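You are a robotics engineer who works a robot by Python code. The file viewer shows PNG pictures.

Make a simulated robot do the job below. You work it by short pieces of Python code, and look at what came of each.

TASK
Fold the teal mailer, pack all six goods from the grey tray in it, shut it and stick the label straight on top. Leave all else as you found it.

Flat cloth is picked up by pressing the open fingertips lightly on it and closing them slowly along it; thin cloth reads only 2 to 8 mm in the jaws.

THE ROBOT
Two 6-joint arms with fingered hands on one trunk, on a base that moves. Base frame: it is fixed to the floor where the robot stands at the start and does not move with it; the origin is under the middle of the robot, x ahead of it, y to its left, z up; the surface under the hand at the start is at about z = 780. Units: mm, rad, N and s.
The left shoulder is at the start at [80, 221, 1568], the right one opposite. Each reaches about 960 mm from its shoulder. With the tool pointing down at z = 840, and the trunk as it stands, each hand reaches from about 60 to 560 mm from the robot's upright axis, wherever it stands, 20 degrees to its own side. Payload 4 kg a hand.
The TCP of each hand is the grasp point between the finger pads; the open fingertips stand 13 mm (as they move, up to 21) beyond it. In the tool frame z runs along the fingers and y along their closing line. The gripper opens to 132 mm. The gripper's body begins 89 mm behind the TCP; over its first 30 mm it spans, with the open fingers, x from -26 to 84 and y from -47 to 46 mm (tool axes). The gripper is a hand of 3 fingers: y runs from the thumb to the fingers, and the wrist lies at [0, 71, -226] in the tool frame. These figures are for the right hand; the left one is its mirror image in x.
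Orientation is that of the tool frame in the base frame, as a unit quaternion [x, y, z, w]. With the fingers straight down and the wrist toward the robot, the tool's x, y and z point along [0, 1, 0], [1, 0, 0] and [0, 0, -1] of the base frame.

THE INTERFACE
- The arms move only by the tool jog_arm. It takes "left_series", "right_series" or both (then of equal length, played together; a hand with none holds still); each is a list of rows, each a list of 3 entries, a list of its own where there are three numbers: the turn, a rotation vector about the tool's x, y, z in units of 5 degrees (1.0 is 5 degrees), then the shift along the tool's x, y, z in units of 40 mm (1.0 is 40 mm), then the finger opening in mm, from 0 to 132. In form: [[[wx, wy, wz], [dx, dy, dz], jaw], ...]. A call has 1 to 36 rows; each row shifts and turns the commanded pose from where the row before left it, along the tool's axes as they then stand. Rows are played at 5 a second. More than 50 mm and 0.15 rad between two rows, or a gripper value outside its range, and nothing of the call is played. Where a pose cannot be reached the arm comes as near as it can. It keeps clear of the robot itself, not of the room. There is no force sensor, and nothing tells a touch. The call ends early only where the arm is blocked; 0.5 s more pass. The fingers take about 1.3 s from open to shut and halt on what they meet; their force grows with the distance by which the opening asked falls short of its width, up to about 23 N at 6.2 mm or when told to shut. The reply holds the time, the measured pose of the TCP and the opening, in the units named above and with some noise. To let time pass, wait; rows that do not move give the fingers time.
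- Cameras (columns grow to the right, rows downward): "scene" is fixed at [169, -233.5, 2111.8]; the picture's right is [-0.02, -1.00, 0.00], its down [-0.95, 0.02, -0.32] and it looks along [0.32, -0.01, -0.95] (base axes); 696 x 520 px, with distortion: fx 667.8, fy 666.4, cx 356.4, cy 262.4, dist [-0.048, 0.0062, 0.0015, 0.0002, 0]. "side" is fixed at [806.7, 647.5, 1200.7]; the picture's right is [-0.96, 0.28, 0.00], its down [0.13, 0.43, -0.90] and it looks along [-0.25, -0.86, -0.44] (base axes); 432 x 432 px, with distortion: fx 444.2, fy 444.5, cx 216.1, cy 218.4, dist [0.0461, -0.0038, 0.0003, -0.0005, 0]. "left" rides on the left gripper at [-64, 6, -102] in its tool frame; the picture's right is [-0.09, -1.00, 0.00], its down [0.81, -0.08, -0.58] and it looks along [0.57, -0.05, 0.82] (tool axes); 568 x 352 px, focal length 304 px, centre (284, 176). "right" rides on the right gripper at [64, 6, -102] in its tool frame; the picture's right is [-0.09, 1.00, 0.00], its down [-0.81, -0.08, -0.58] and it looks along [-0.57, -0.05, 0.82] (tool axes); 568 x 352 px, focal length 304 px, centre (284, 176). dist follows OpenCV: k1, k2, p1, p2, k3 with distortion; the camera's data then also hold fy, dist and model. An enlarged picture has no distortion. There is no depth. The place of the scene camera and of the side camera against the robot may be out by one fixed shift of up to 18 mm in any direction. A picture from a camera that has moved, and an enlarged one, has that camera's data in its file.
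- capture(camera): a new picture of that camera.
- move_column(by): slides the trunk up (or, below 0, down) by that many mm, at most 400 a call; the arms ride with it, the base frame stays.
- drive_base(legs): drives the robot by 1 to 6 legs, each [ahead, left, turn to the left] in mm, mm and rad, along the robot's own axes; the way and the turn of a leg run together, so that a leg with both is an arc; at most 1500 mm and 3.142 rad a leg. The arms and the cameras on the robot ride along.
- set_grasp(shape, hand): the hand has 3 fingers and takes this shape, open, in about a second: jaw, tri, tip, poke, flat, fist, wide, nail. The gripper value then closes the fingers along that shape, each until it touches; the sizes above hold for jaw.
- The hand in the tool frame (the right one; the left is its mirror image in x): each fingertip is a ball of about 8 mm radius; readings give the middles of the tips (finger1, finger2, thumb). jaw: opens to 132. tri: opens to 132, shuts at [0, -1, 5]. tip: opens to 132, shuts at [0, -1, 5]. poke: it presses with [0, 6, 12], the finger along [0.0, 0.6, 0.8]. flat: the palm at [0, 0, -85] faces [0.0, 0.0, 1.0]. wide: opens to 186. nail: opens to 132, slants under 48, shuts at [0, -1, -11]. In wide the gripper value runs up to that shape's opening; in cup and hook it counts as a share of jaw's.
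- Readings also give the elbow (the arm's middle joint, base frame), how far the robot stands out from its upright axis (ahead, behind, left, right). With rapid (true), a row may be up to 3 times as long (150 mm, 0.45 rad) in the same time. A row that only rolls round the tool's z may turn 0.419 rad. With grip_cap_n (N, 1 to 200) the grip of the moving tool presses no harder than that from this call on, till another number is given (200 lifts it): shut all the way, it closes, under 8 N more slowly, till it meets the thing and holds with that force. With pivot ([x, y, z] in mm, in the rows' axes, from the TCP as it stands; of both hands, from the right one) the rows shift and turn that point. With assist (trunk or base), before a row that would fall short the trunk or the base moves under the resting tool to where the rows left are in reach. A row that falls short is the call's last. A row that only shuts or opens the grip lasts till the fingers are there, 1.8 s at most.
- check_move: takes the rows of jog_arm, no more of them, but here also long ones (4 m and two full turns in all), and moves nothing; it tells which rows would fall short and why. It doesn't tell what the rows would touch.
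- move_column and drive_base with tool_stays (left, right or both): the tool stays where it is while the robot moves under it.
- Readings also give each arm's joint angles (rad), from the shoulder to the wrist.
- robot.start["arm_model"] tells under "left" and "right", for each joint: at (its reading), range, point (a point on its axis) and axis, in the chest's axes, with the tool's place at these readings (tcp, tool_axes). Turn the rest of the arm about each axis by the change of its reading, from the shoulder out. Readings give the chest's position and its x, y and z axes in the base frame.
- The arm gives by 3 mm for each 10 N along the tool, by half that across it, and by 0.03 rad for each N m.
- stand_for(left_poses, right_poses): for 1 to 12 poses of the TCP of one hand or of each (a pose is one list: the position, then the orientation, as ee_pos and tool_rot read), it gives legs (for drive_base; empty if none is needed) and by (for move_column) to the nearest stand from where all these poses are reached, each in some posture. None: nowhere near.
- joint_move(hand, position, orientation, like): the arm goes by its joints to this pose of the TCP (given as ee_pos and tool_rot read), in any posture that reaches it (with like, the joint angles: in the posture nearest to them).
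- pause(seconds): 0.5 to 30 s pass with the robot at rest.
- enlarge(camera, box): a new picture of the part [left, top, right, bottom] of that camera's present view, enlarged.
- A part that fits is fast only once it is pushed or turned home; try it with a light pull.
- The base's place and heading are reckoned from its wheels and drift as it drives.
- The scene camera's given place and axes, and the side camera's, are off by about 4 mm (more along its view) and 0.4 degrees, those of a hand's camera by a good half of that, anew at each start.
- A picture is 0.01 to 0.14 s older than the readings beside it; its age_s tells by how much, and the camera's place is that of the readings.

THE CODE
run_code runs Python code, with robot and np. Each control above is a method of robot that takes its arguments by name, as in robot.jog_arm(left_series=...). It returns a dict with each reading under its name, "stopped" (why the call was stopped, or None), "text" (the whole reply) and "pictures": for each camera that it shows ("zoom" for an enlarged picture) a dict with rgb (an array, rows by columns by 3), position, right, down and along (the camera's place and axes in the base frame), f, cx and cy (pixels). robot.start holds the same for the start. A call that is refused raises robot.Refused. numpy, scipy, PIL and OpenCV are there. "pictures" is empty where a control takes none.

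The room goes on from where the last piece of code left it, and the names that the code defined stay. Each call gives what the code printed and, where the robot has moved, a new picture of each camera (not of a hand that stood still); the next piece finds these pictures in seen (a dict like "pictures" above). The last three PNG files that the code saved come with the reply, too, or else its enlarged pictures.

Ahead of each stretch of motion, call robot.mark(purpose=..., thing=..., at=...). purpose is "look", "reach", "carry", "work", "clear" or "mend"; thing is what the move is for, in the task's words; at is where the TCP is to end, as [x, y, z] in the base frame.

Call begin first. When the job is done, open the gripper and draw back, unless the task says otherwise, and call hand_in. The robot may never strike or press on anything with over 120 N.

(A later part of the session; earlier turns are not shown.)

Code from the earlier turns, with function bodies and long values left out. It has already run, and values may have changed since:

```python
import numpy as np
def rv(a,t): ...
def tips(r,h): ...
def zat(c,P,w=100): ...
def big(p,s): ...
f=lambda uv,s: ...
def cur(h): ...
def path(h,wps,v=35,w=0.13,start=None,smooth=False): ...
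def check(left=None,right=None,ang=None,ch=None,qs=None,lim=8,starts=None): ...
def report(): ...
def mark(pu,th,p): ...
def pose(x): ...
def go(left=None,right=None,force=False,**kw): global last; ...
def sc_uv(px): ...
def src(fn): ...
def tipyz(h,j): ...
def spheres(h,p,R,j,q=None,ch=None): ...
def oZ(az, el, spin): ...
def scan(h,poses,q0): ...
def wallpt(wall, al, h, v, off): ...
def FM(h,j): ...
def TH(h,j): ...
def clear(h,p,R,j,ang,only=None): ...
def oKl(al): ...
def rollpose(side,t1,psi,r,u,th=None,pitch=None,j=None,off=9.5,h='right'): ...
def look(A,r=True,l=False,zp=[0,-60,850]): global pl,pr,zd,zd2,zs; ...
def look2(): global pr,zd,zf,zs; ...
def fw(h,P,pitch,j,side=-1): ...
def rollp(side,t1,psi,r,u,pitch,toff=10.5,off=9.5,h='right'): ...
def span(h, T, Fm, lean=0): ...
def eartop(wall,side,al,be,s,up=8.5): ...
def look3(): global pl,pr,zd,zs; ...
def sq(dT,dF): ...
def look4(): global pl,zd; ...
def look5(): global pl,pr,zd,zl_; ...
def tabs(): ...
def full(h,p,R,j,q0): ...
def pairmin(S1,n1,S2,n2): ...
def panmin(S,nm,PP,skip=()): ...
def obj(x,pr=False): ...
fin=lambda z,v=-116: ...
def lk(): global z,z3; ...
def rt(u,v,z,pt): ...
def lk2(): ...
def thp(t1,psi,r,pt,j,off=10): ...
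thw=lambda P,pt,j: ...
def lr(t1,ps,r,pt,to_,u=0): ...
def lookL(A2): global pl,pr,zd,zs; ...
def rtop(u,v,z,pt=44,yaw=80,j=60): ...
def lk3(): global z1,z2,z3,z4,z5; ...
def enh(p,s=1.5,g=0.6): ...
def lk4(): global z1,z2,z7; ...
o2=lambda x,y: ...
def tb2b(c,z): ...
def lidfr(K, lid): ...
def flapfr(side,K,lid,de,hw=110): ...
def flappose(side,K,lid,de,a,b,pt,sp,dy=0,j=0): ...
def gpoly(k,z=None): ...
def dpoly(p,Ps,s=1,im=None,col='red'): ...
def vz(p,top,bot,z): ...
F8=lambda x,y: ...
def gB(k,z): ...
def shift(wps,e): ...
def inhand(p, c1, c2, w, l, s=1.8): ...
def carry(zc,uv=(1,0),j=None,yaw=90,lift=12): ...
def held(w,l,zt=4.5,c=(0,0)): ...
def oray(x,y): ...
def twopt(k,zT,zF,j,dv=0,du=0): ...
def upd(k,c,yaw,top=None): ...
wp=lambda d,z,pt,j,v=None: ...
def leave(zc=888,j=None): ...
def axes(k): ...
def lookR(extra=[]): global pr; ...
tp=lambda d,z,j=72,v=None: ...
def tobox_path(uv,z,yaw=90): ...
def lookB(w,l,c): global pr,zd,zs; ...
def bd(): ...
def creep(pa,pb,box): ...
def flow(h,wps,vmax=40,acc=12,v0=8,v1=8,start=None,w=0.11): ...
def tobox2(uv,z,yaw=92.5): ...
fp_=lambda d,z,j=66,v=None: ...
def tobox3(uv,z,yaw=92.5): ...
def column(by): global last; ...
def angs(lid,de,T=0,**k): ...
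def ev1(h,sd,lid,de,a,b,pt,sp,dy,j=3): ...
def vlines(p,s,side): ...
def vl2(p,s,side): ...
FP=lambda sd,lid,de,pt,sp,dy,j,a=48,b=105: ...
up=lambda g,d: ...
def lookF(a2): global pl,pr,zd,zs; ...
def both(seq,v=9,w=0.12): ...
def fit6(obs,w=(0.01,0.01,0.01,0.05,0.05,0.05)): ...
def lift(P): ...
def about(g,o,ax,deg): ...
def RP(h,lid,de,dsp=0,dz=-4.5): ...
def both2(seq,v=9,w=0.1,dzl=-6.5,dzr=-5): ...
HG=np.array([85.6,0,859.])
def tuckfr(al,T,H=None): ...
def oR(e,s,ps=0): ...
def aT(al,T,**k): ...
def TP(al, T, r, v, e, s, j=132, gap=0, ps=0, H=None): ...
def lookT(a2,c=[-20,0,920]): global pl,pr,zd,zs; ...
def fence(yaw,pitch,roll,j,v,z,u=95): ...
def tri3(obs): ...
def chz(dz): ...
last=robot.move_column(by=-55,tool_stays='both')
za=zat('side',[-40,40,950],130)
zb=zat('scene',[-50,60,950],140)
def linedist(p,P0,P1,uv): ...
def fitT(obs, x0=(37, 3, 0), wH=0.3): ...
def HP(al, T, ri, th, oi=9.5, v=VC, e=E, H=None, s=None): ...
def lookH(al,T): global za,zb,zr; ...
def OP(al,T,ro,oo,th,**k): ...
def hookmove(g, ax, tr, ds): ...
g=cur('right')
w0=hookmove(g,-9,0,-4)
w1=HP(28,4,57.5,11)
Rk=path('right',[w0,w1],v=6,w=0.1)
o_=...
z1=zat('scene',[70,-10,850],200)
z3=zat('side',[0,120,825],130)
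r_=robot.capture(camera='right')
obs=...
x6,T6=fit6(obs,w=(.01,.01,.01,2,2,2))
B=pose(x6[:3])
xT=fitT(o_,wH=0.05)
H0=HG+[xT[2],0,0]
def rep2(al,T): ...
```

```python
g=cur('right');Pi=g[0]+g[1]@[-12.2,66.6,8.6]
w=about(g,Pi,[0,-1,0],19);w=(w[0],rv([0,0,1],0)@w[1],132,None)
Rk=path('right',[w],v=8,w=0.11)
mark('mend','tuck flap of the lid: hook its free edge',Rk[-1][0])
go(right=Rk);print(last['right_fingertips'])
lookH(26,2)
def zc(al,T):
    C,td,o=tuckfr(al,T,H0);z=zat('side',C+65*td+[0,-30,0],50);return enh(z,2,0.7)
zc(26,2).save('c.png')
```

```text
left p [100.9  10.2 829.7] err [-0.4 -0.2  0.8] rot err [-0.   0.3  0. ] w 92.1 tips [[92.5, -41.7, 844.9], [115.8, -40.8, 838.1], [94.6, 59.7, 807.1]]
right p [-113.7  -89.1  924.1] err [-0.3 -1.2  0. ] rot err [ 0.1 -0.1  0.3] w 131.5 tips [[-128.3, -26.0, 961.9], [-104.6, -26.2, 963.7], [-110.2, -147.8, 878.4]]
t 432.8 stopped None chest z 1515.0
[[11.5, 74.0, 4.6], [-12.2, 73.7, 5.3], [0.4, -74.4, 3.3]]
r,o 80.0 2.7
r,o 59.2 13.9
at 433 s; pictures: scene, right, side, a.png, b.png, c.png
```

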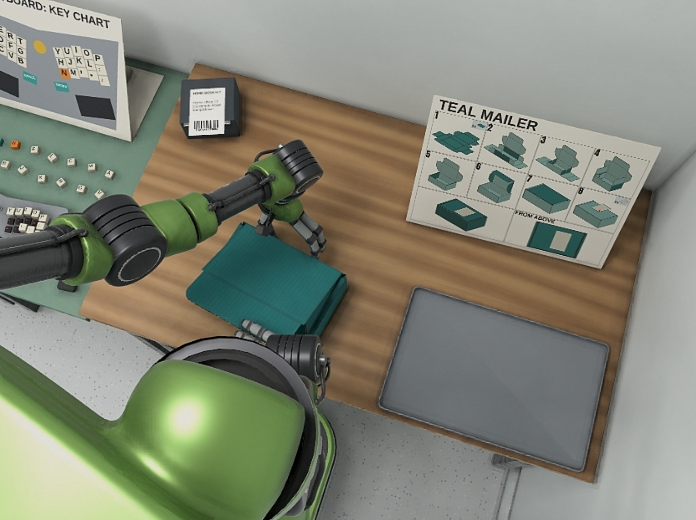

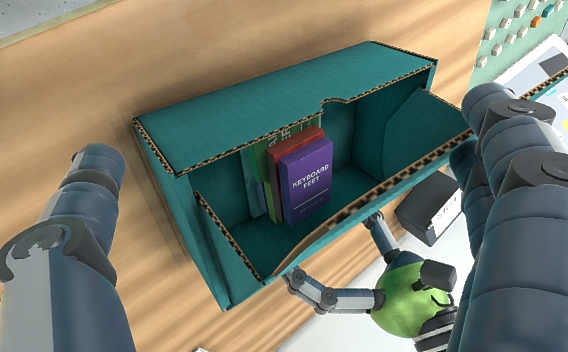

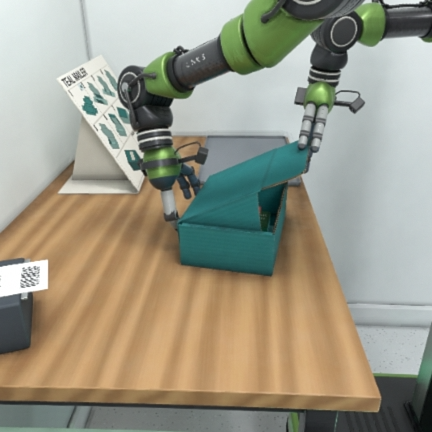

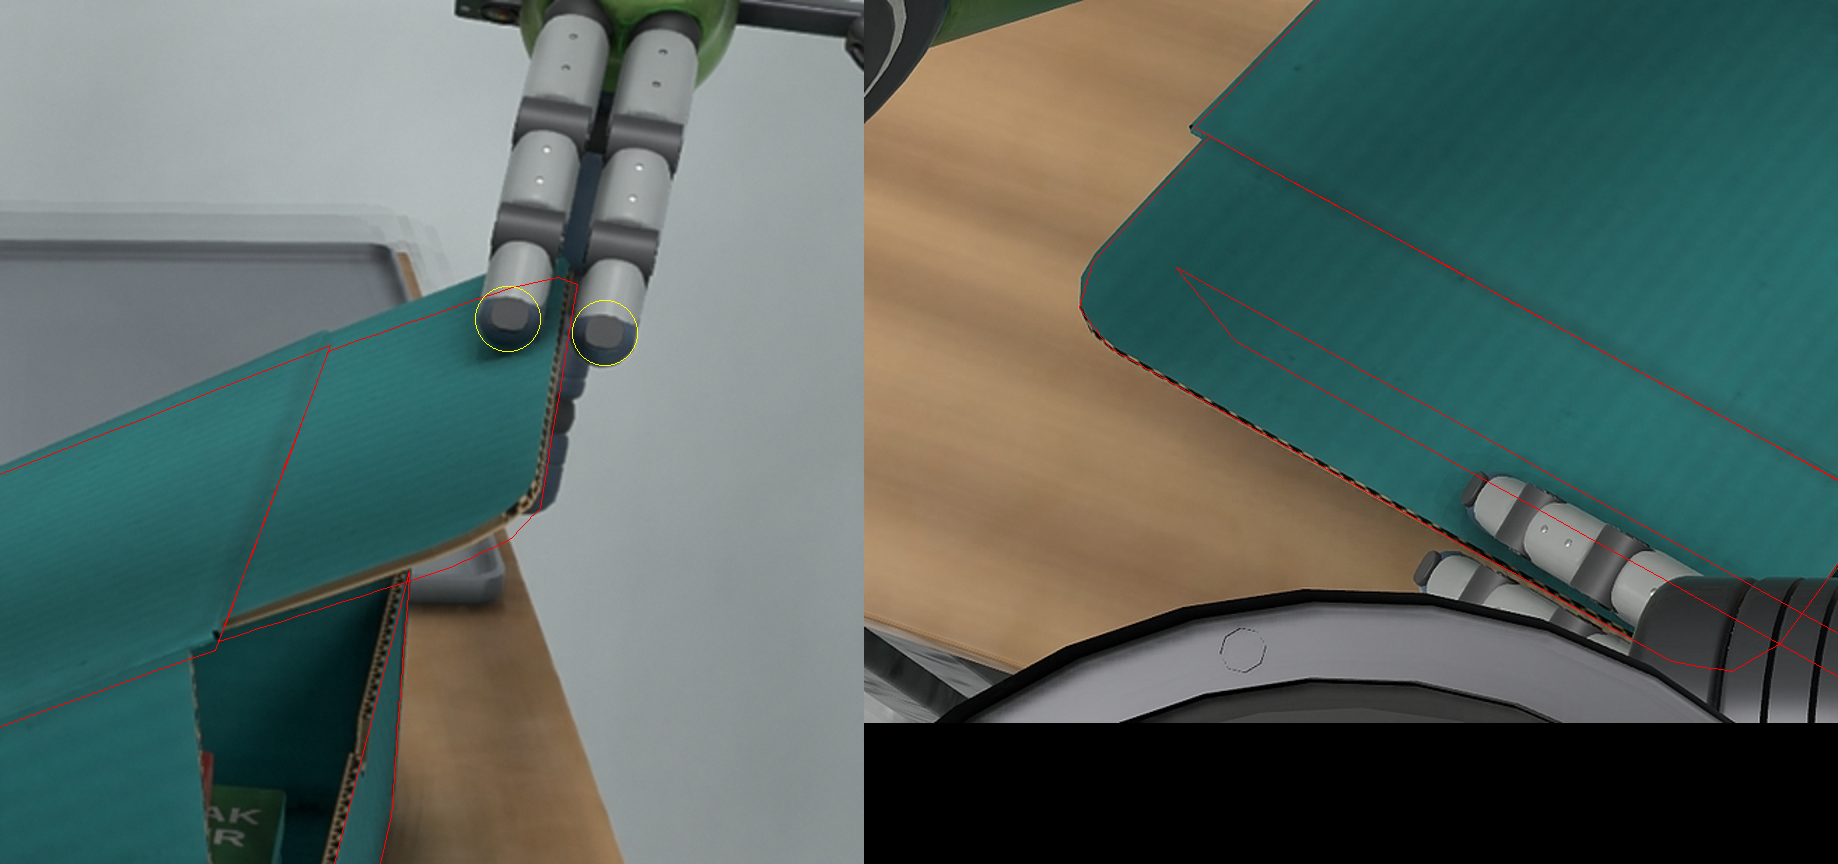

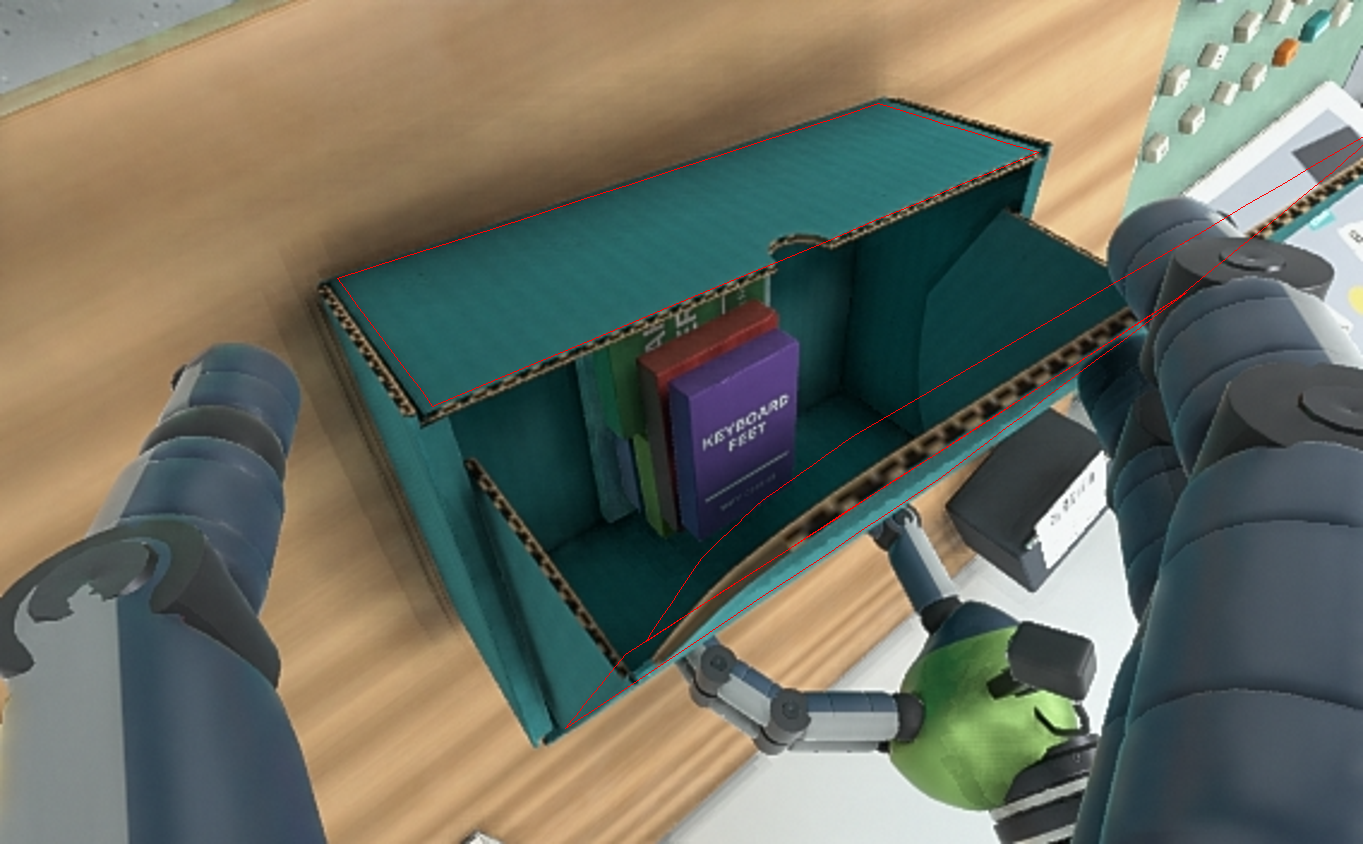

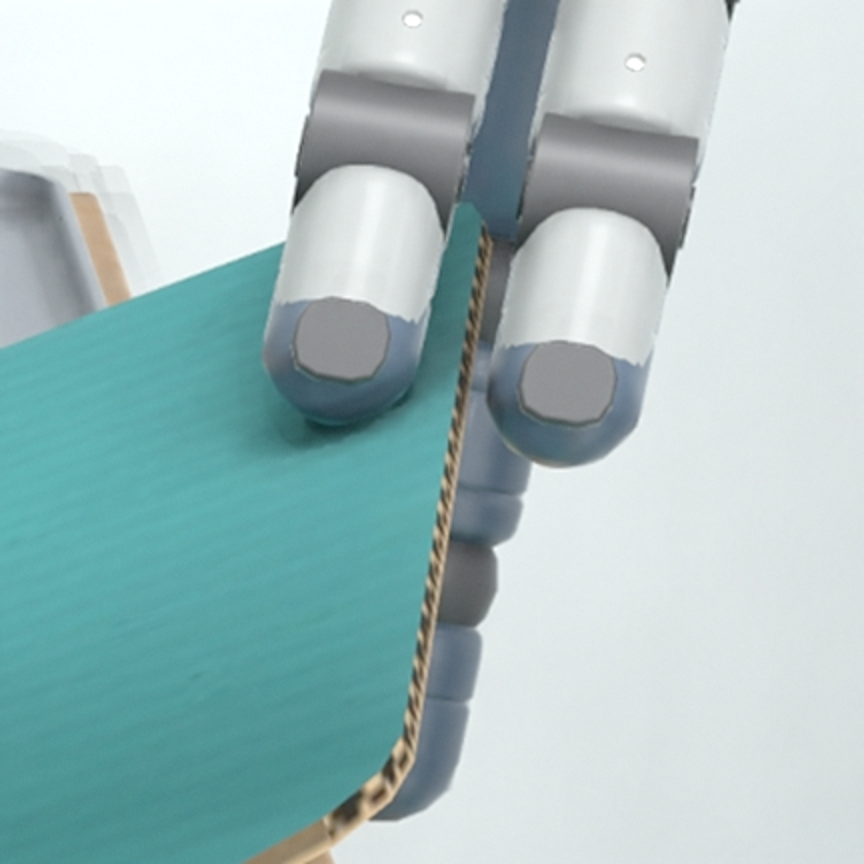

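```python
g=cur('right');Pi=g[0]+g[1]@[-12,74,5]
w=about(g,Pi,[0,-1,0],-11);w=(w[0],w[1],132,None)
w1=hookmove(w,3,2,0);w2=hookmove(w1,15,6,0)
Rk=path('right',[w1],v=8,w=0.1)+path('right',[w2],v=4,start=w1[:3])
mark('work','tuck flap of the lid',Rk[-1][0])
go(right=Rk);print(last['right_fingertips'])
lookH(28,15)
zc(27,10).save('c.png')
```

```text
left p [104.6   9.8 832. ] err [ 3.3 -0.6  3.1] rot err [-0.   0.1  0.6] w 92.3 tips [[97.5, -41.7, 847.6], [120.0, -41.1, 840.4], [97.9, 59.2, 809.4]]
right p [-112.1  -88.5  912.3] err [-3.8 -0.7  0.9] rot err [ 0.8 -0.8  1.7] w 130.9 tips [[-121.5, -24.3, 955.0], [-97.9, -24.5, 952.7], [-115.4, -146.8, 866.0]]
t 434.7 stopped None chest z 1513.2
[[12.0, 76.7, 3.9], [-11.7, 76.0, 4.1], [0.4, -74.4, 3.3]]
r,o 71.2 7.4
r,o 47.7 10.5
at 435 s; pictures: scene, right, side, a.png, b.png, c.png
```

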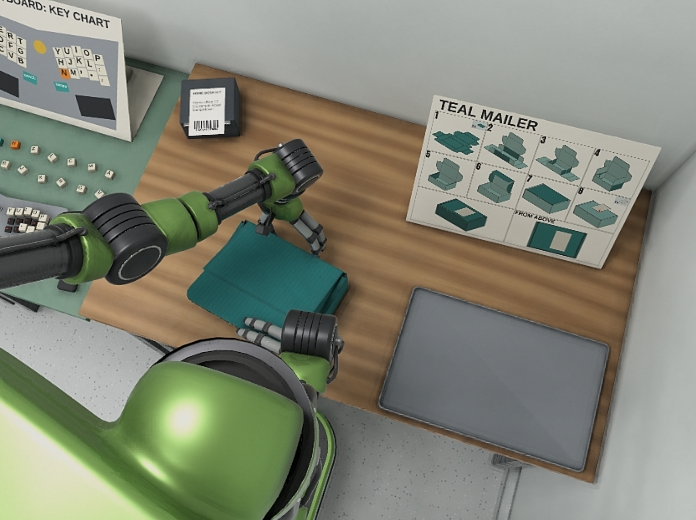

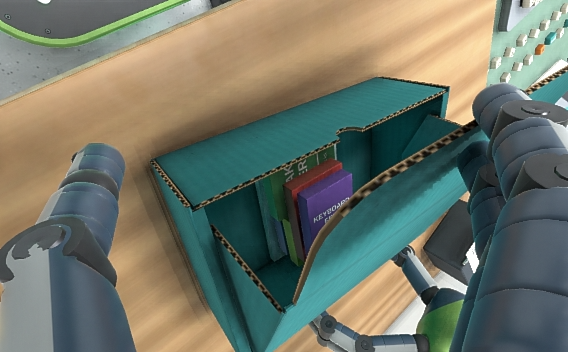

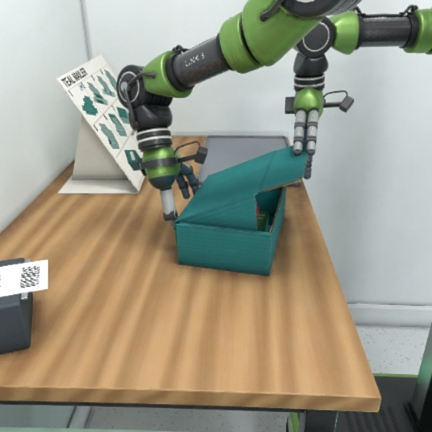

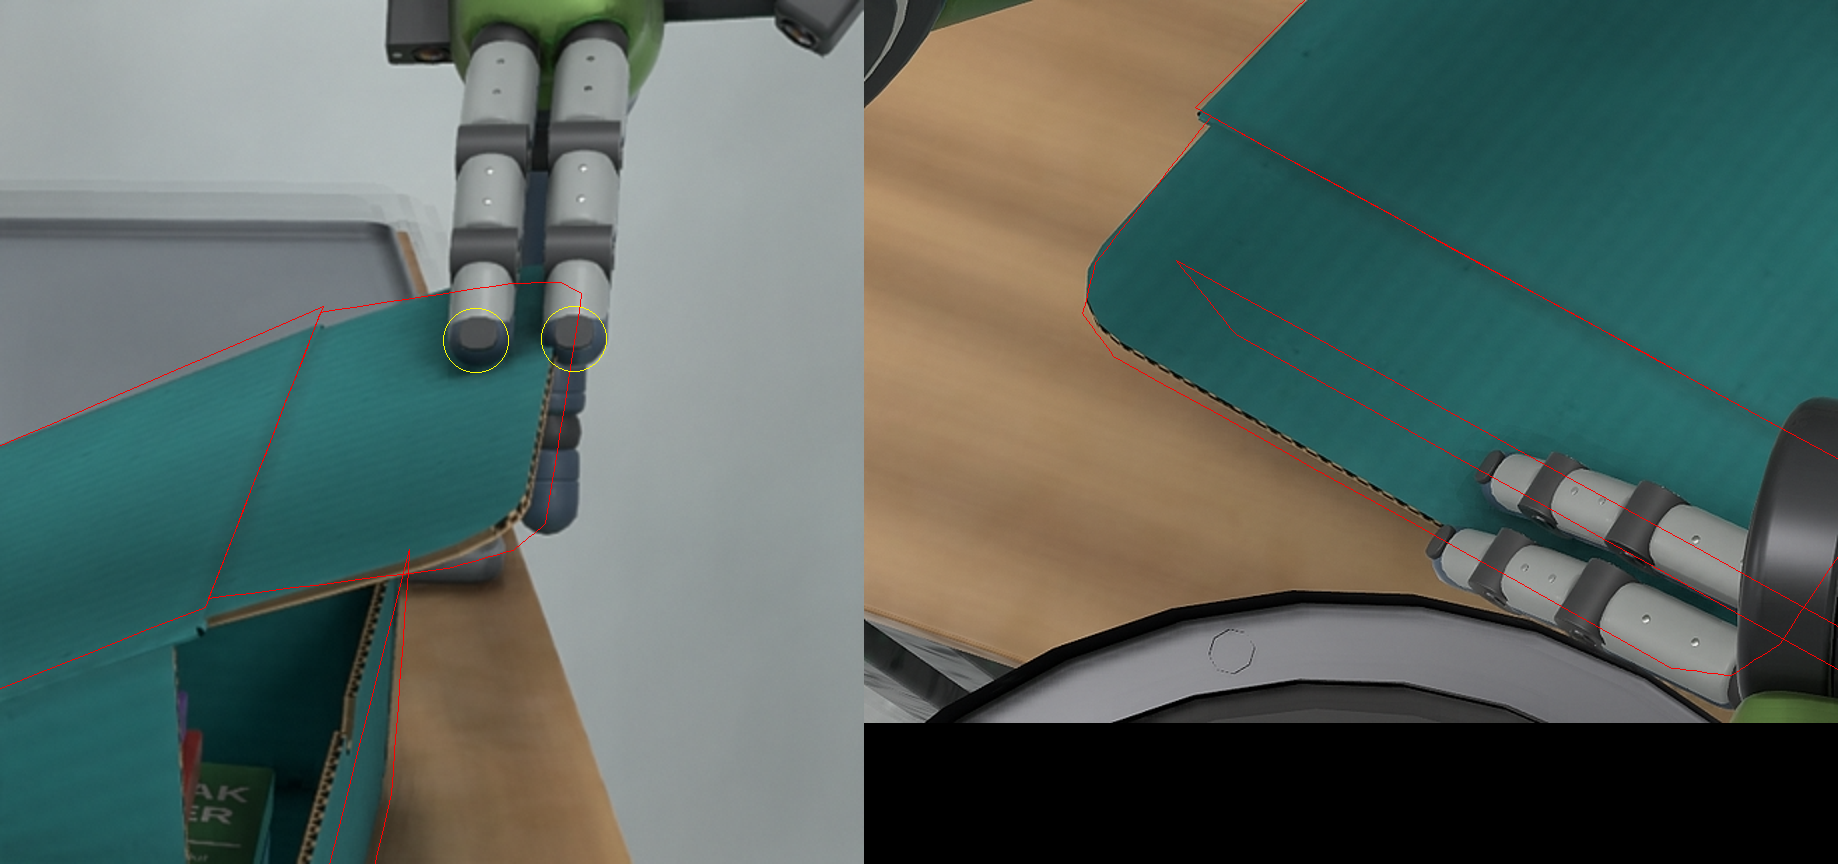

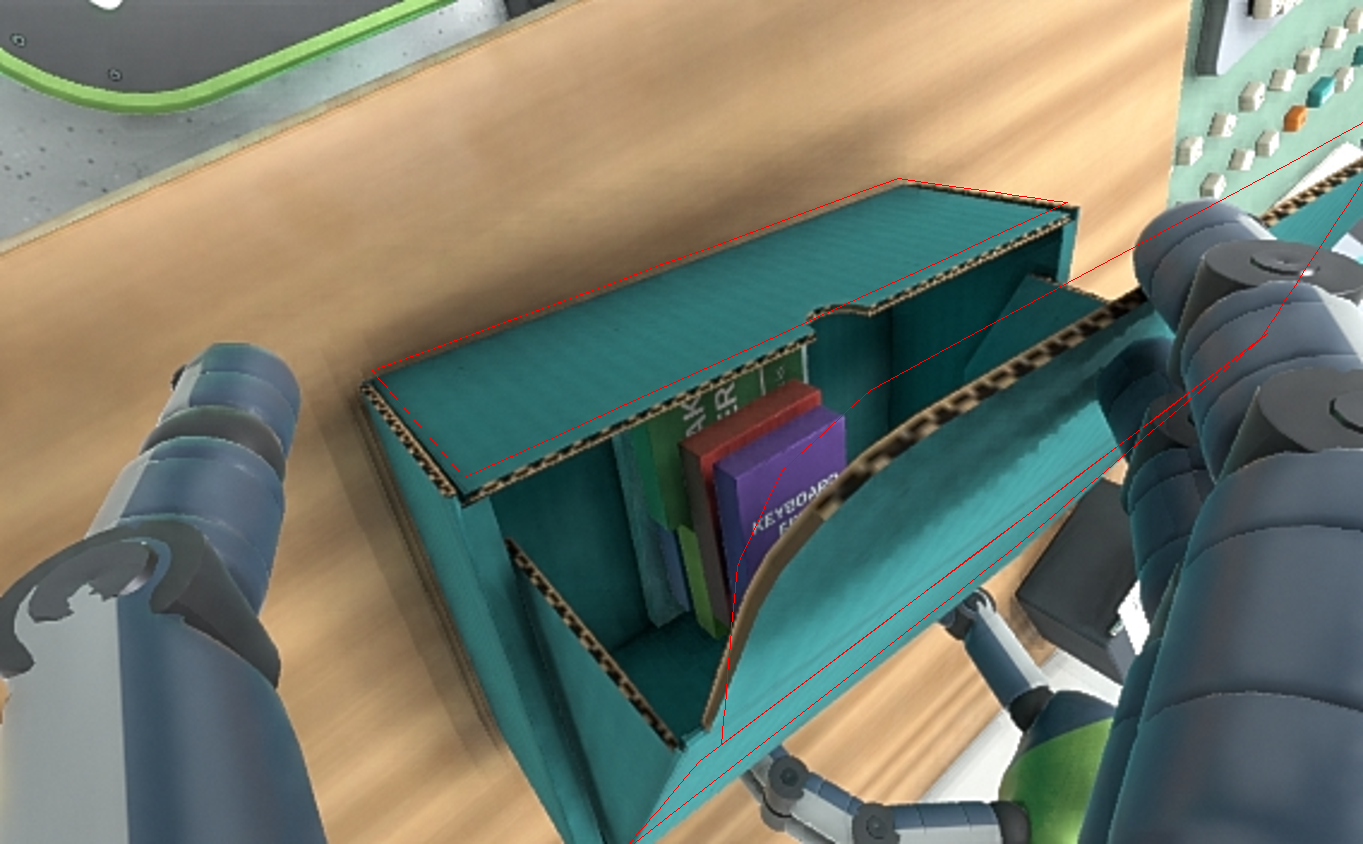

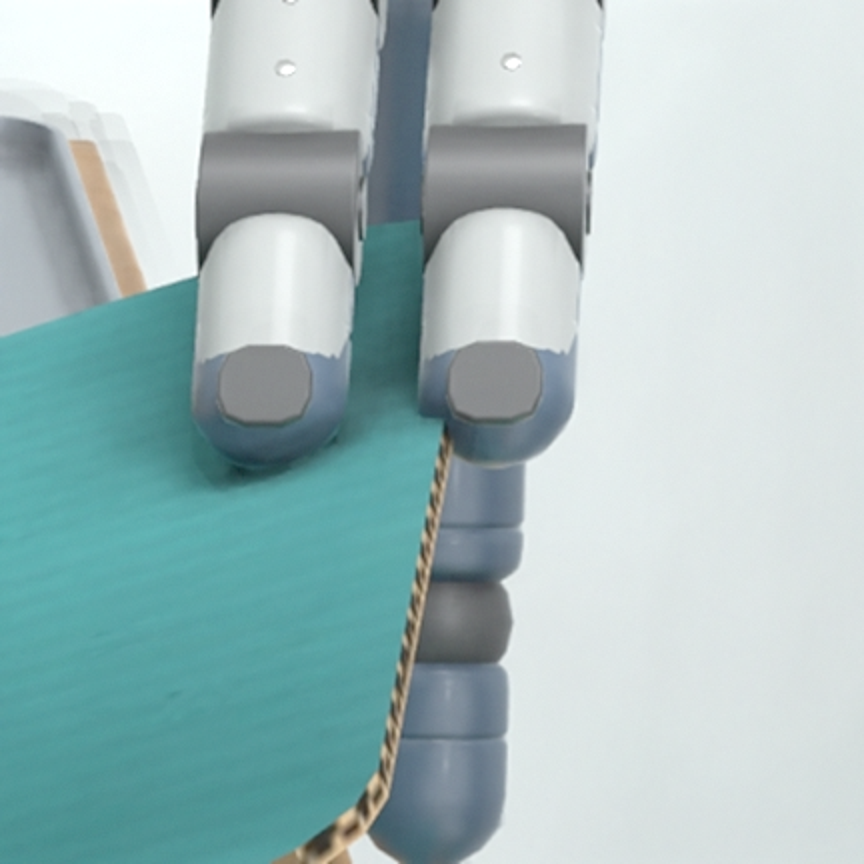

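```python
g=cur('right');w=hookmove(g,1,4,14)
Rk=path('right',[w],v=8,w=0.07)
mark('work','tuck flap of the lid',Rk[-1][0])
go(right=Rk);print(last['right_fingertips'])
lookH(30,25)
zc(29,20).save('c.png')
```

```text
left p [103.4   8.9 832. ] err [ 2.2 -1.5  3.1] rot err [0.2 0.1 0.8] w 89.5 tips [[96.6, -42.6, 847.5], [119.0, -42.0, 840.2], [97.1, 58.5, 810.6]]
right p [-103.7  -89.9  910.2] err [-4.  -2.  -0.1] rot err [ 0.9 -0.4  1.8] w 131.5 tips [[-123.0, -26.3, 948.6], [-98.2, -28.1, 948.8], [-96.1, -147.8, 863.9]]
t 436.2 stopped None chest z 1512.4
[[12.3, 75.6, 4.9], [-12.2, 71.8, 6.8], [0.4, -74.4, 3.3]]
r,o 72.6 5.8
r,o 47.9 8.2
at 436 s; pictures: scene, right, side, a.png, b.png, c.png
```

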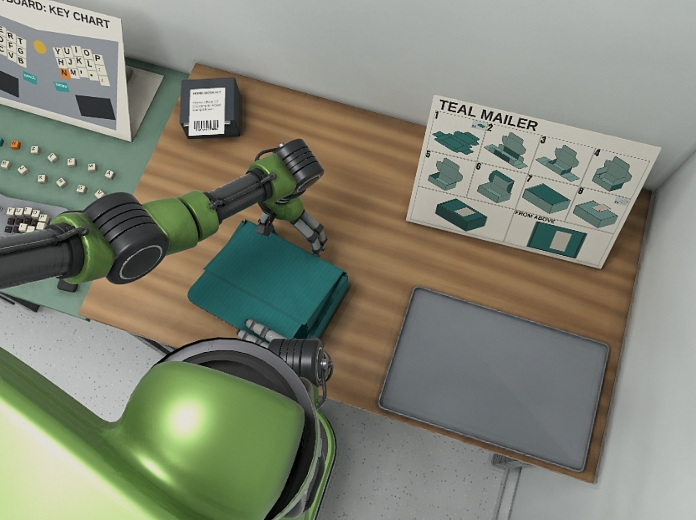

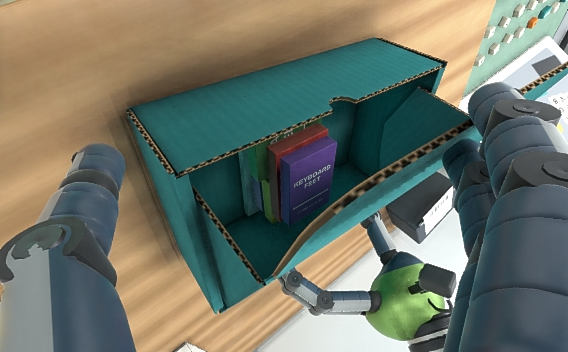

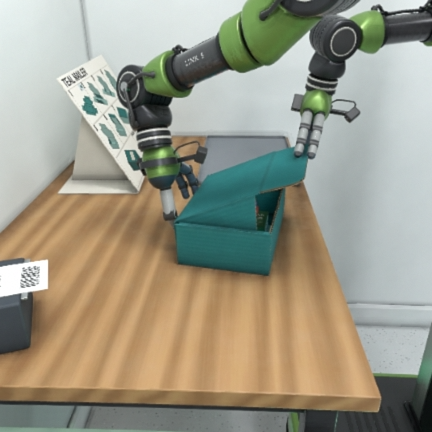

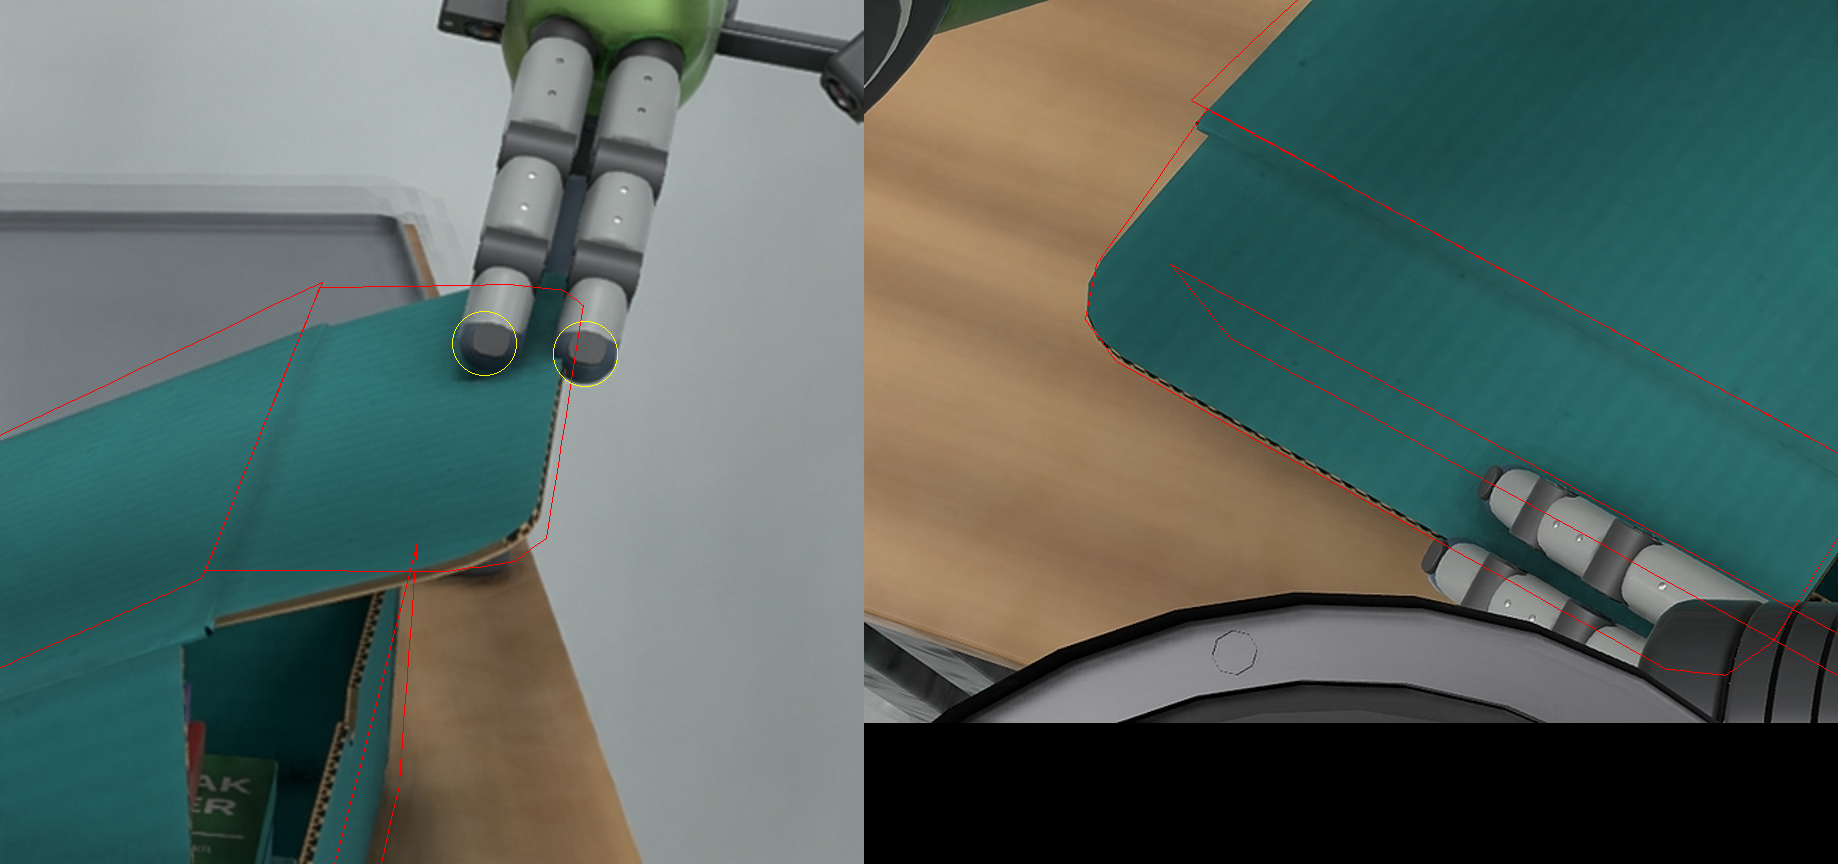

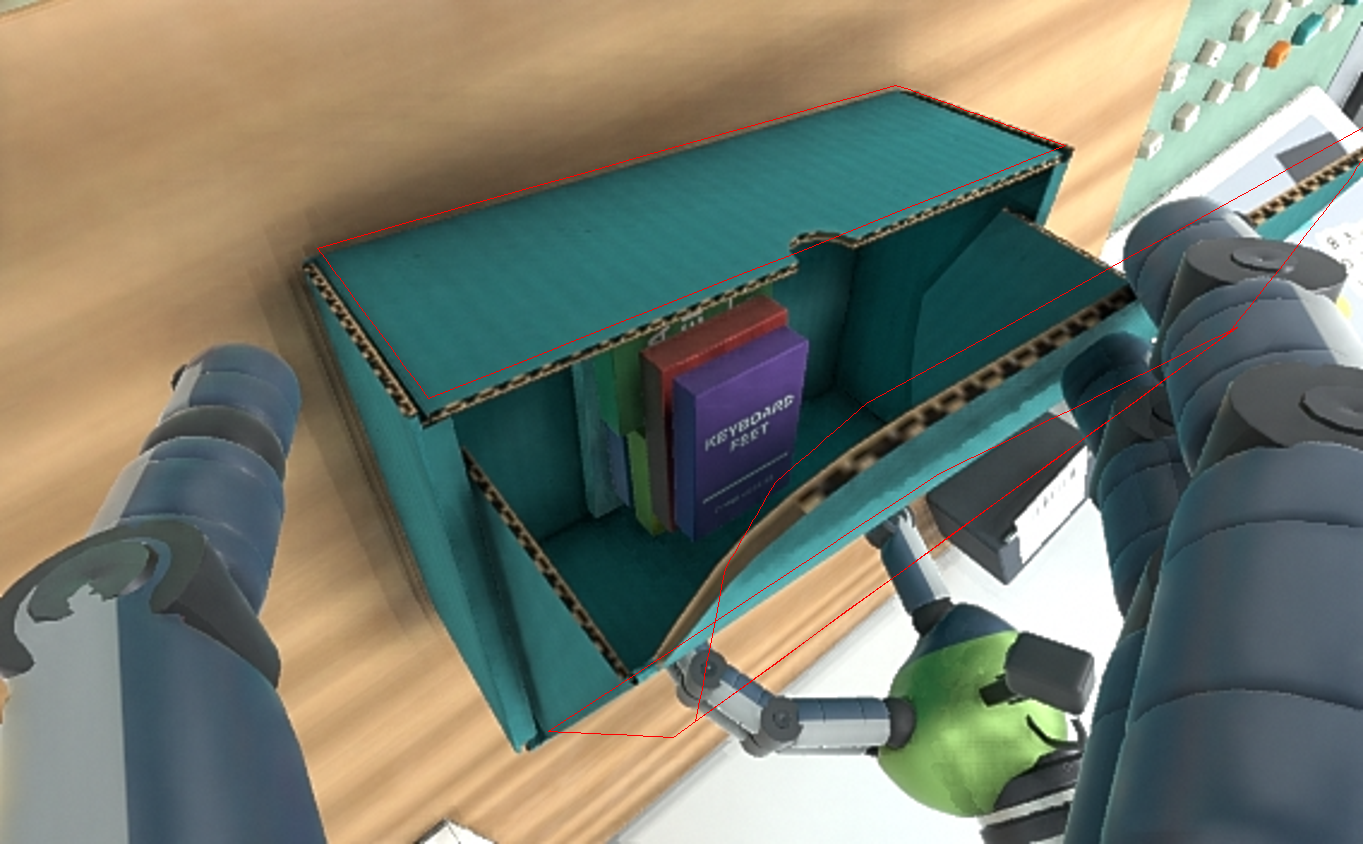

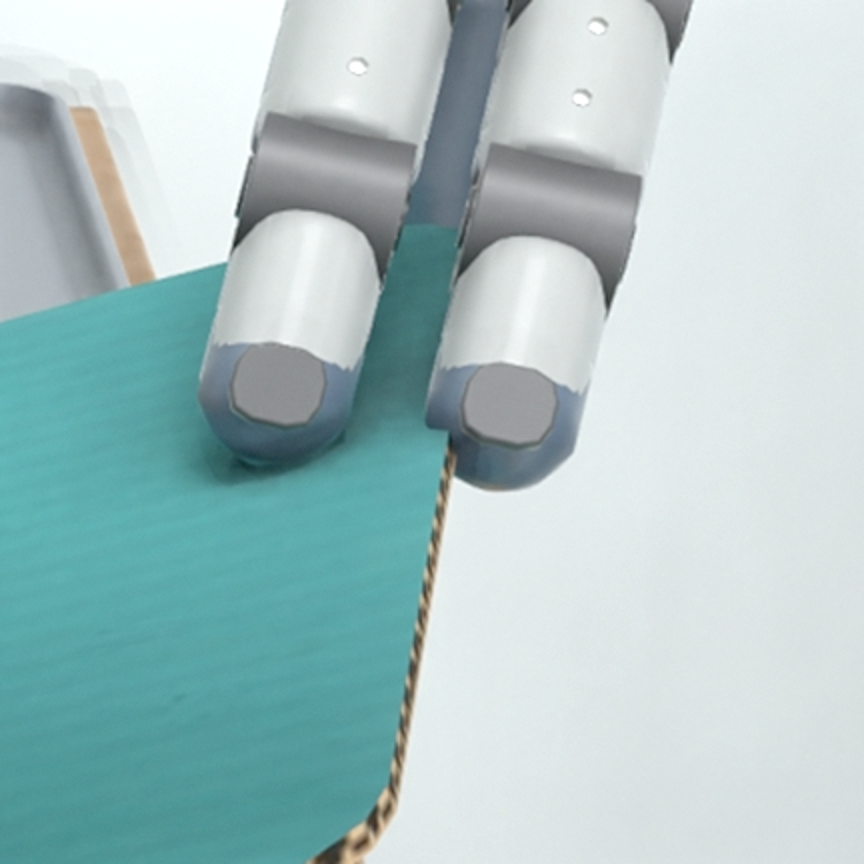

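```python
g=cur('right');w=hookmove(g,7,4,5)
Rk=path('right',[w],v=3,w=0.07)
mark('work','tuck flap of the lid',Rk[-1][0])
go(right=Rk);print(last['right_fingertips'])
lookH(30,25)
zc(29,20).save('c.png')
```

```text
left p [105.6   8.5 832.6] err [ 4.4 -1.9  3.7] rot err [ 0.2 -0.1  1. ] w 91.9 tips [[98.9, -43.1, 848.0], [121.4, -42.3, 840.8], [99.1, 58.2, 811.2]]
right p [-98.4 -90.  905.4] err [-6.6 -2.1  0. ] rot err [ 0.7 -1.   2.4] w 131.5 tips [[-122.4, -26.2, 945.0], [-97.8, -27.4, 947.2], [-85.7, -147.8, 860.2]]
t 437.6 stopped None chest z 1512.4
[[12.0, 77.9, 2.4], [-12.3, 74.1, 4.9], [0.4, -74.4, 3.3]]
r,o 71.8 2.2
r,o 47.4 6.5
at 438 s; pictures: scene, right, side, a.png, b.png, c.png
```

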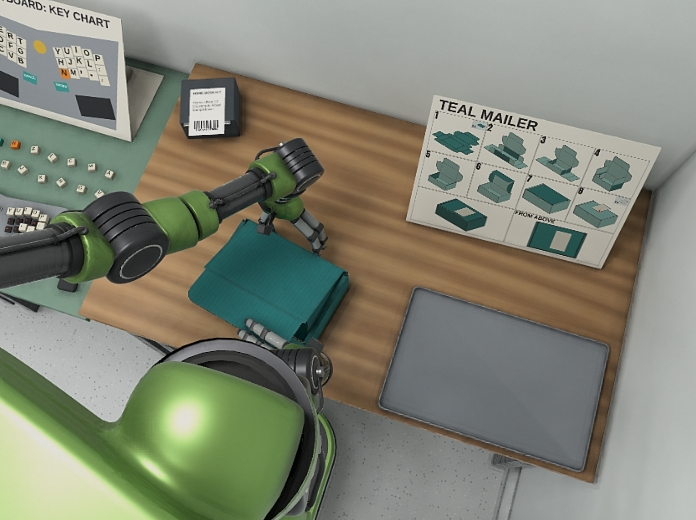

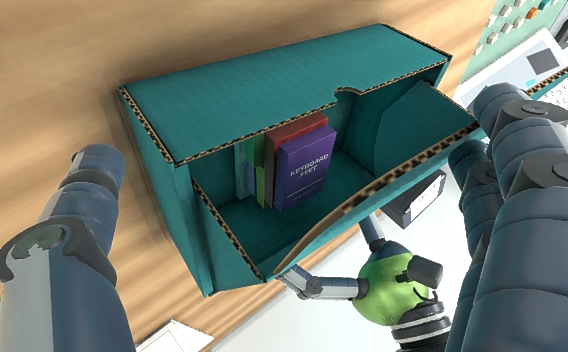

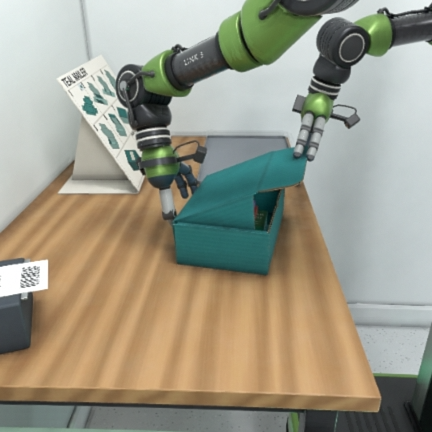

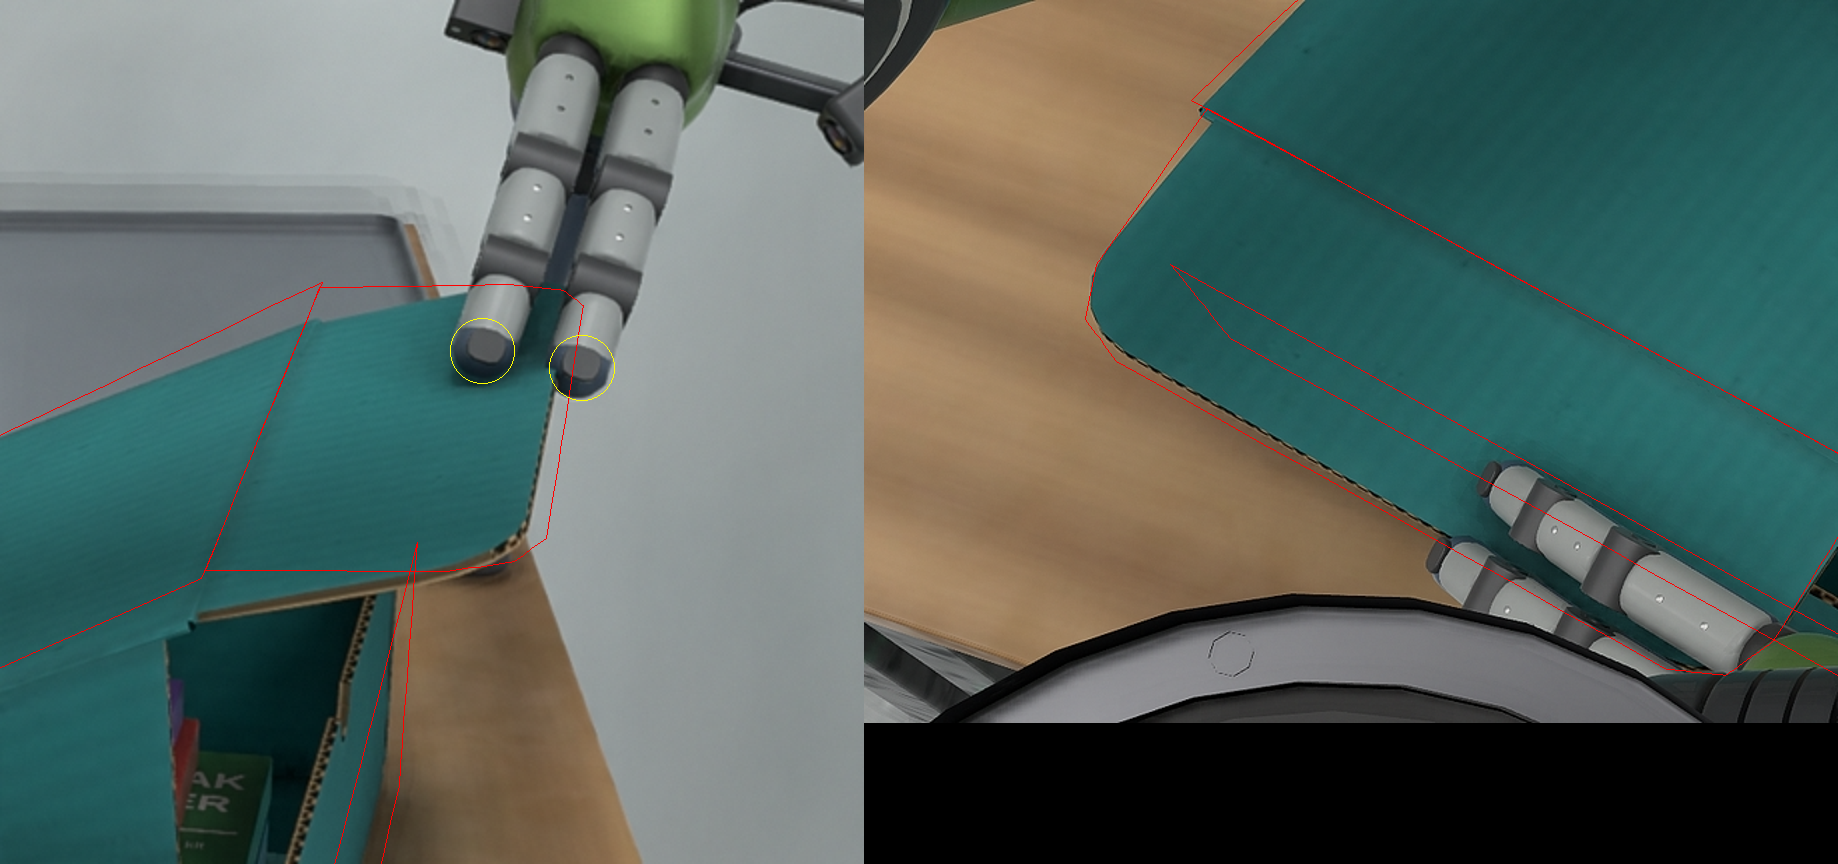

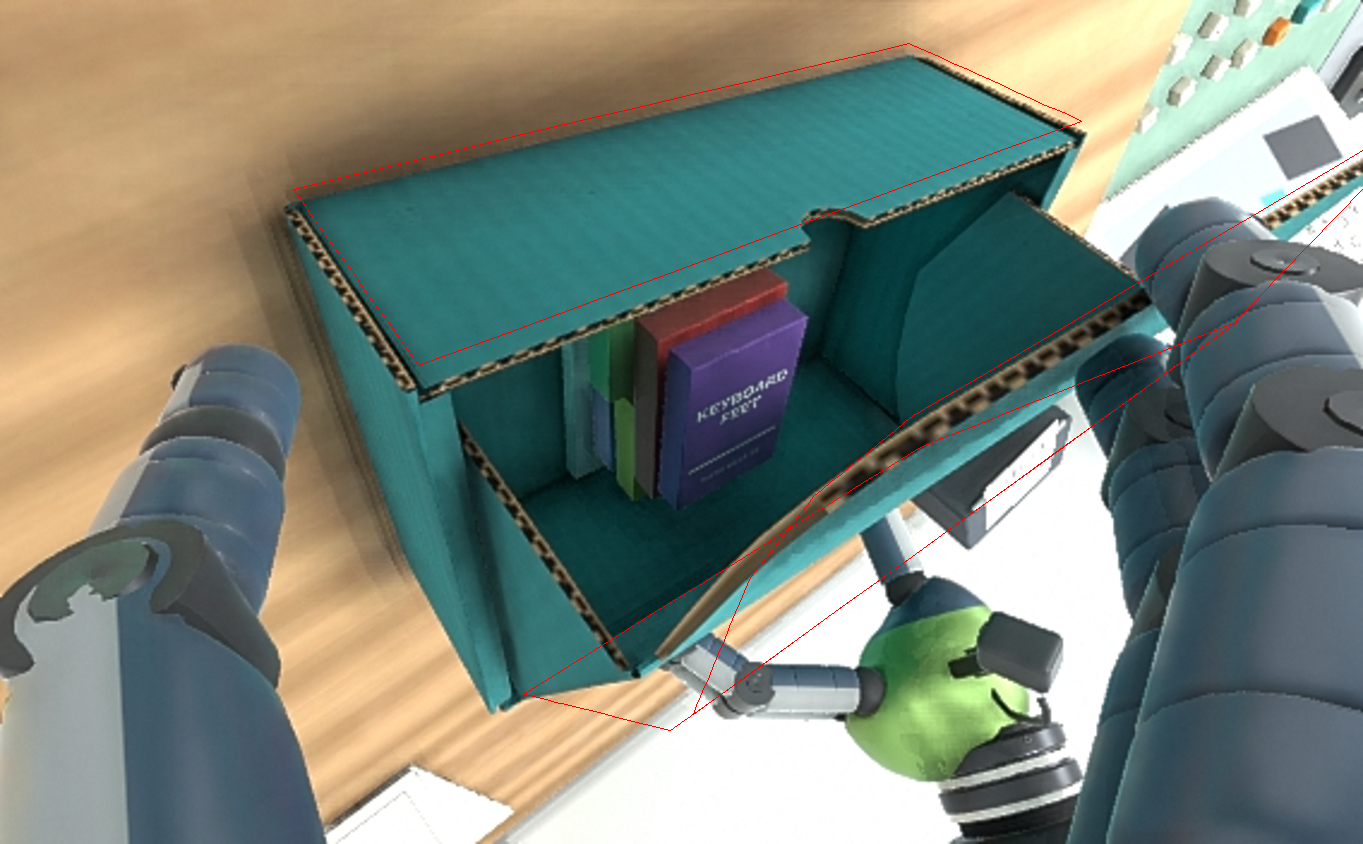

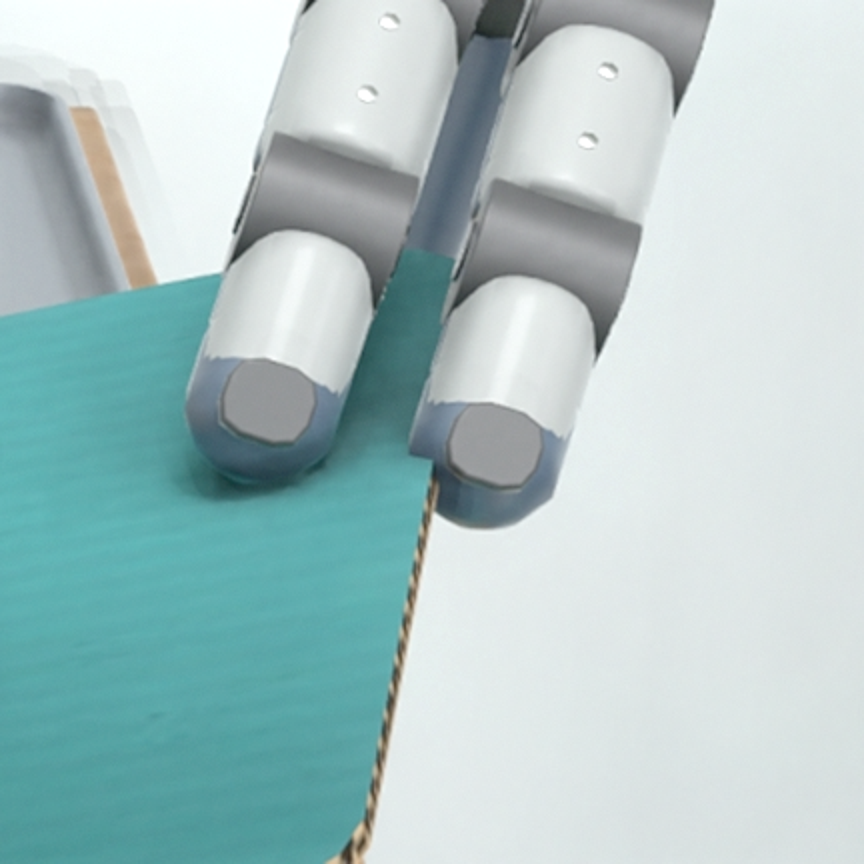

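```python
g=cur('right');w=hookmove(g,3,13,22)
Rk=path('right',[w],v=5,w=0.08)
mark('work','tuck flap of the lid',Rk[-1][0])
go(right=Rk);print(last['right_fingertips'])
lookH(31,40)
zc(31,40).save('c.png')
```

```text
left p [104.9   9.4 831.9] err [ 3.7 -1.   3. ] rot err [0.  0.1 0.9] w 90.4 tips [[98.1, -42.1, 847.5], [120.6, -41.4, 840.2], [98.4, 59.0, 810.4]]
right p [-81.9 -90.8 902.8] err [ 0.5 -2.9  0.7] rot err [ 0.8 -0.7  1.1] w 130.6 tips [[-108.1, -35.7, 919.6], [-98.0, -26.1, 946.2], [-54.8, -148.6, 864.4]]
t 439.5 stopped None chest z 1512.7
[[11.8, 61.5, 9.3], [-12.1, 78.6, 3.0], [0.4, -74.4, 3.3]]
r,o 60.6 -9.8
r,o 46.4 14.9
at 440 s; pictures: scene, right, side, a.png, b.png, c.png
```

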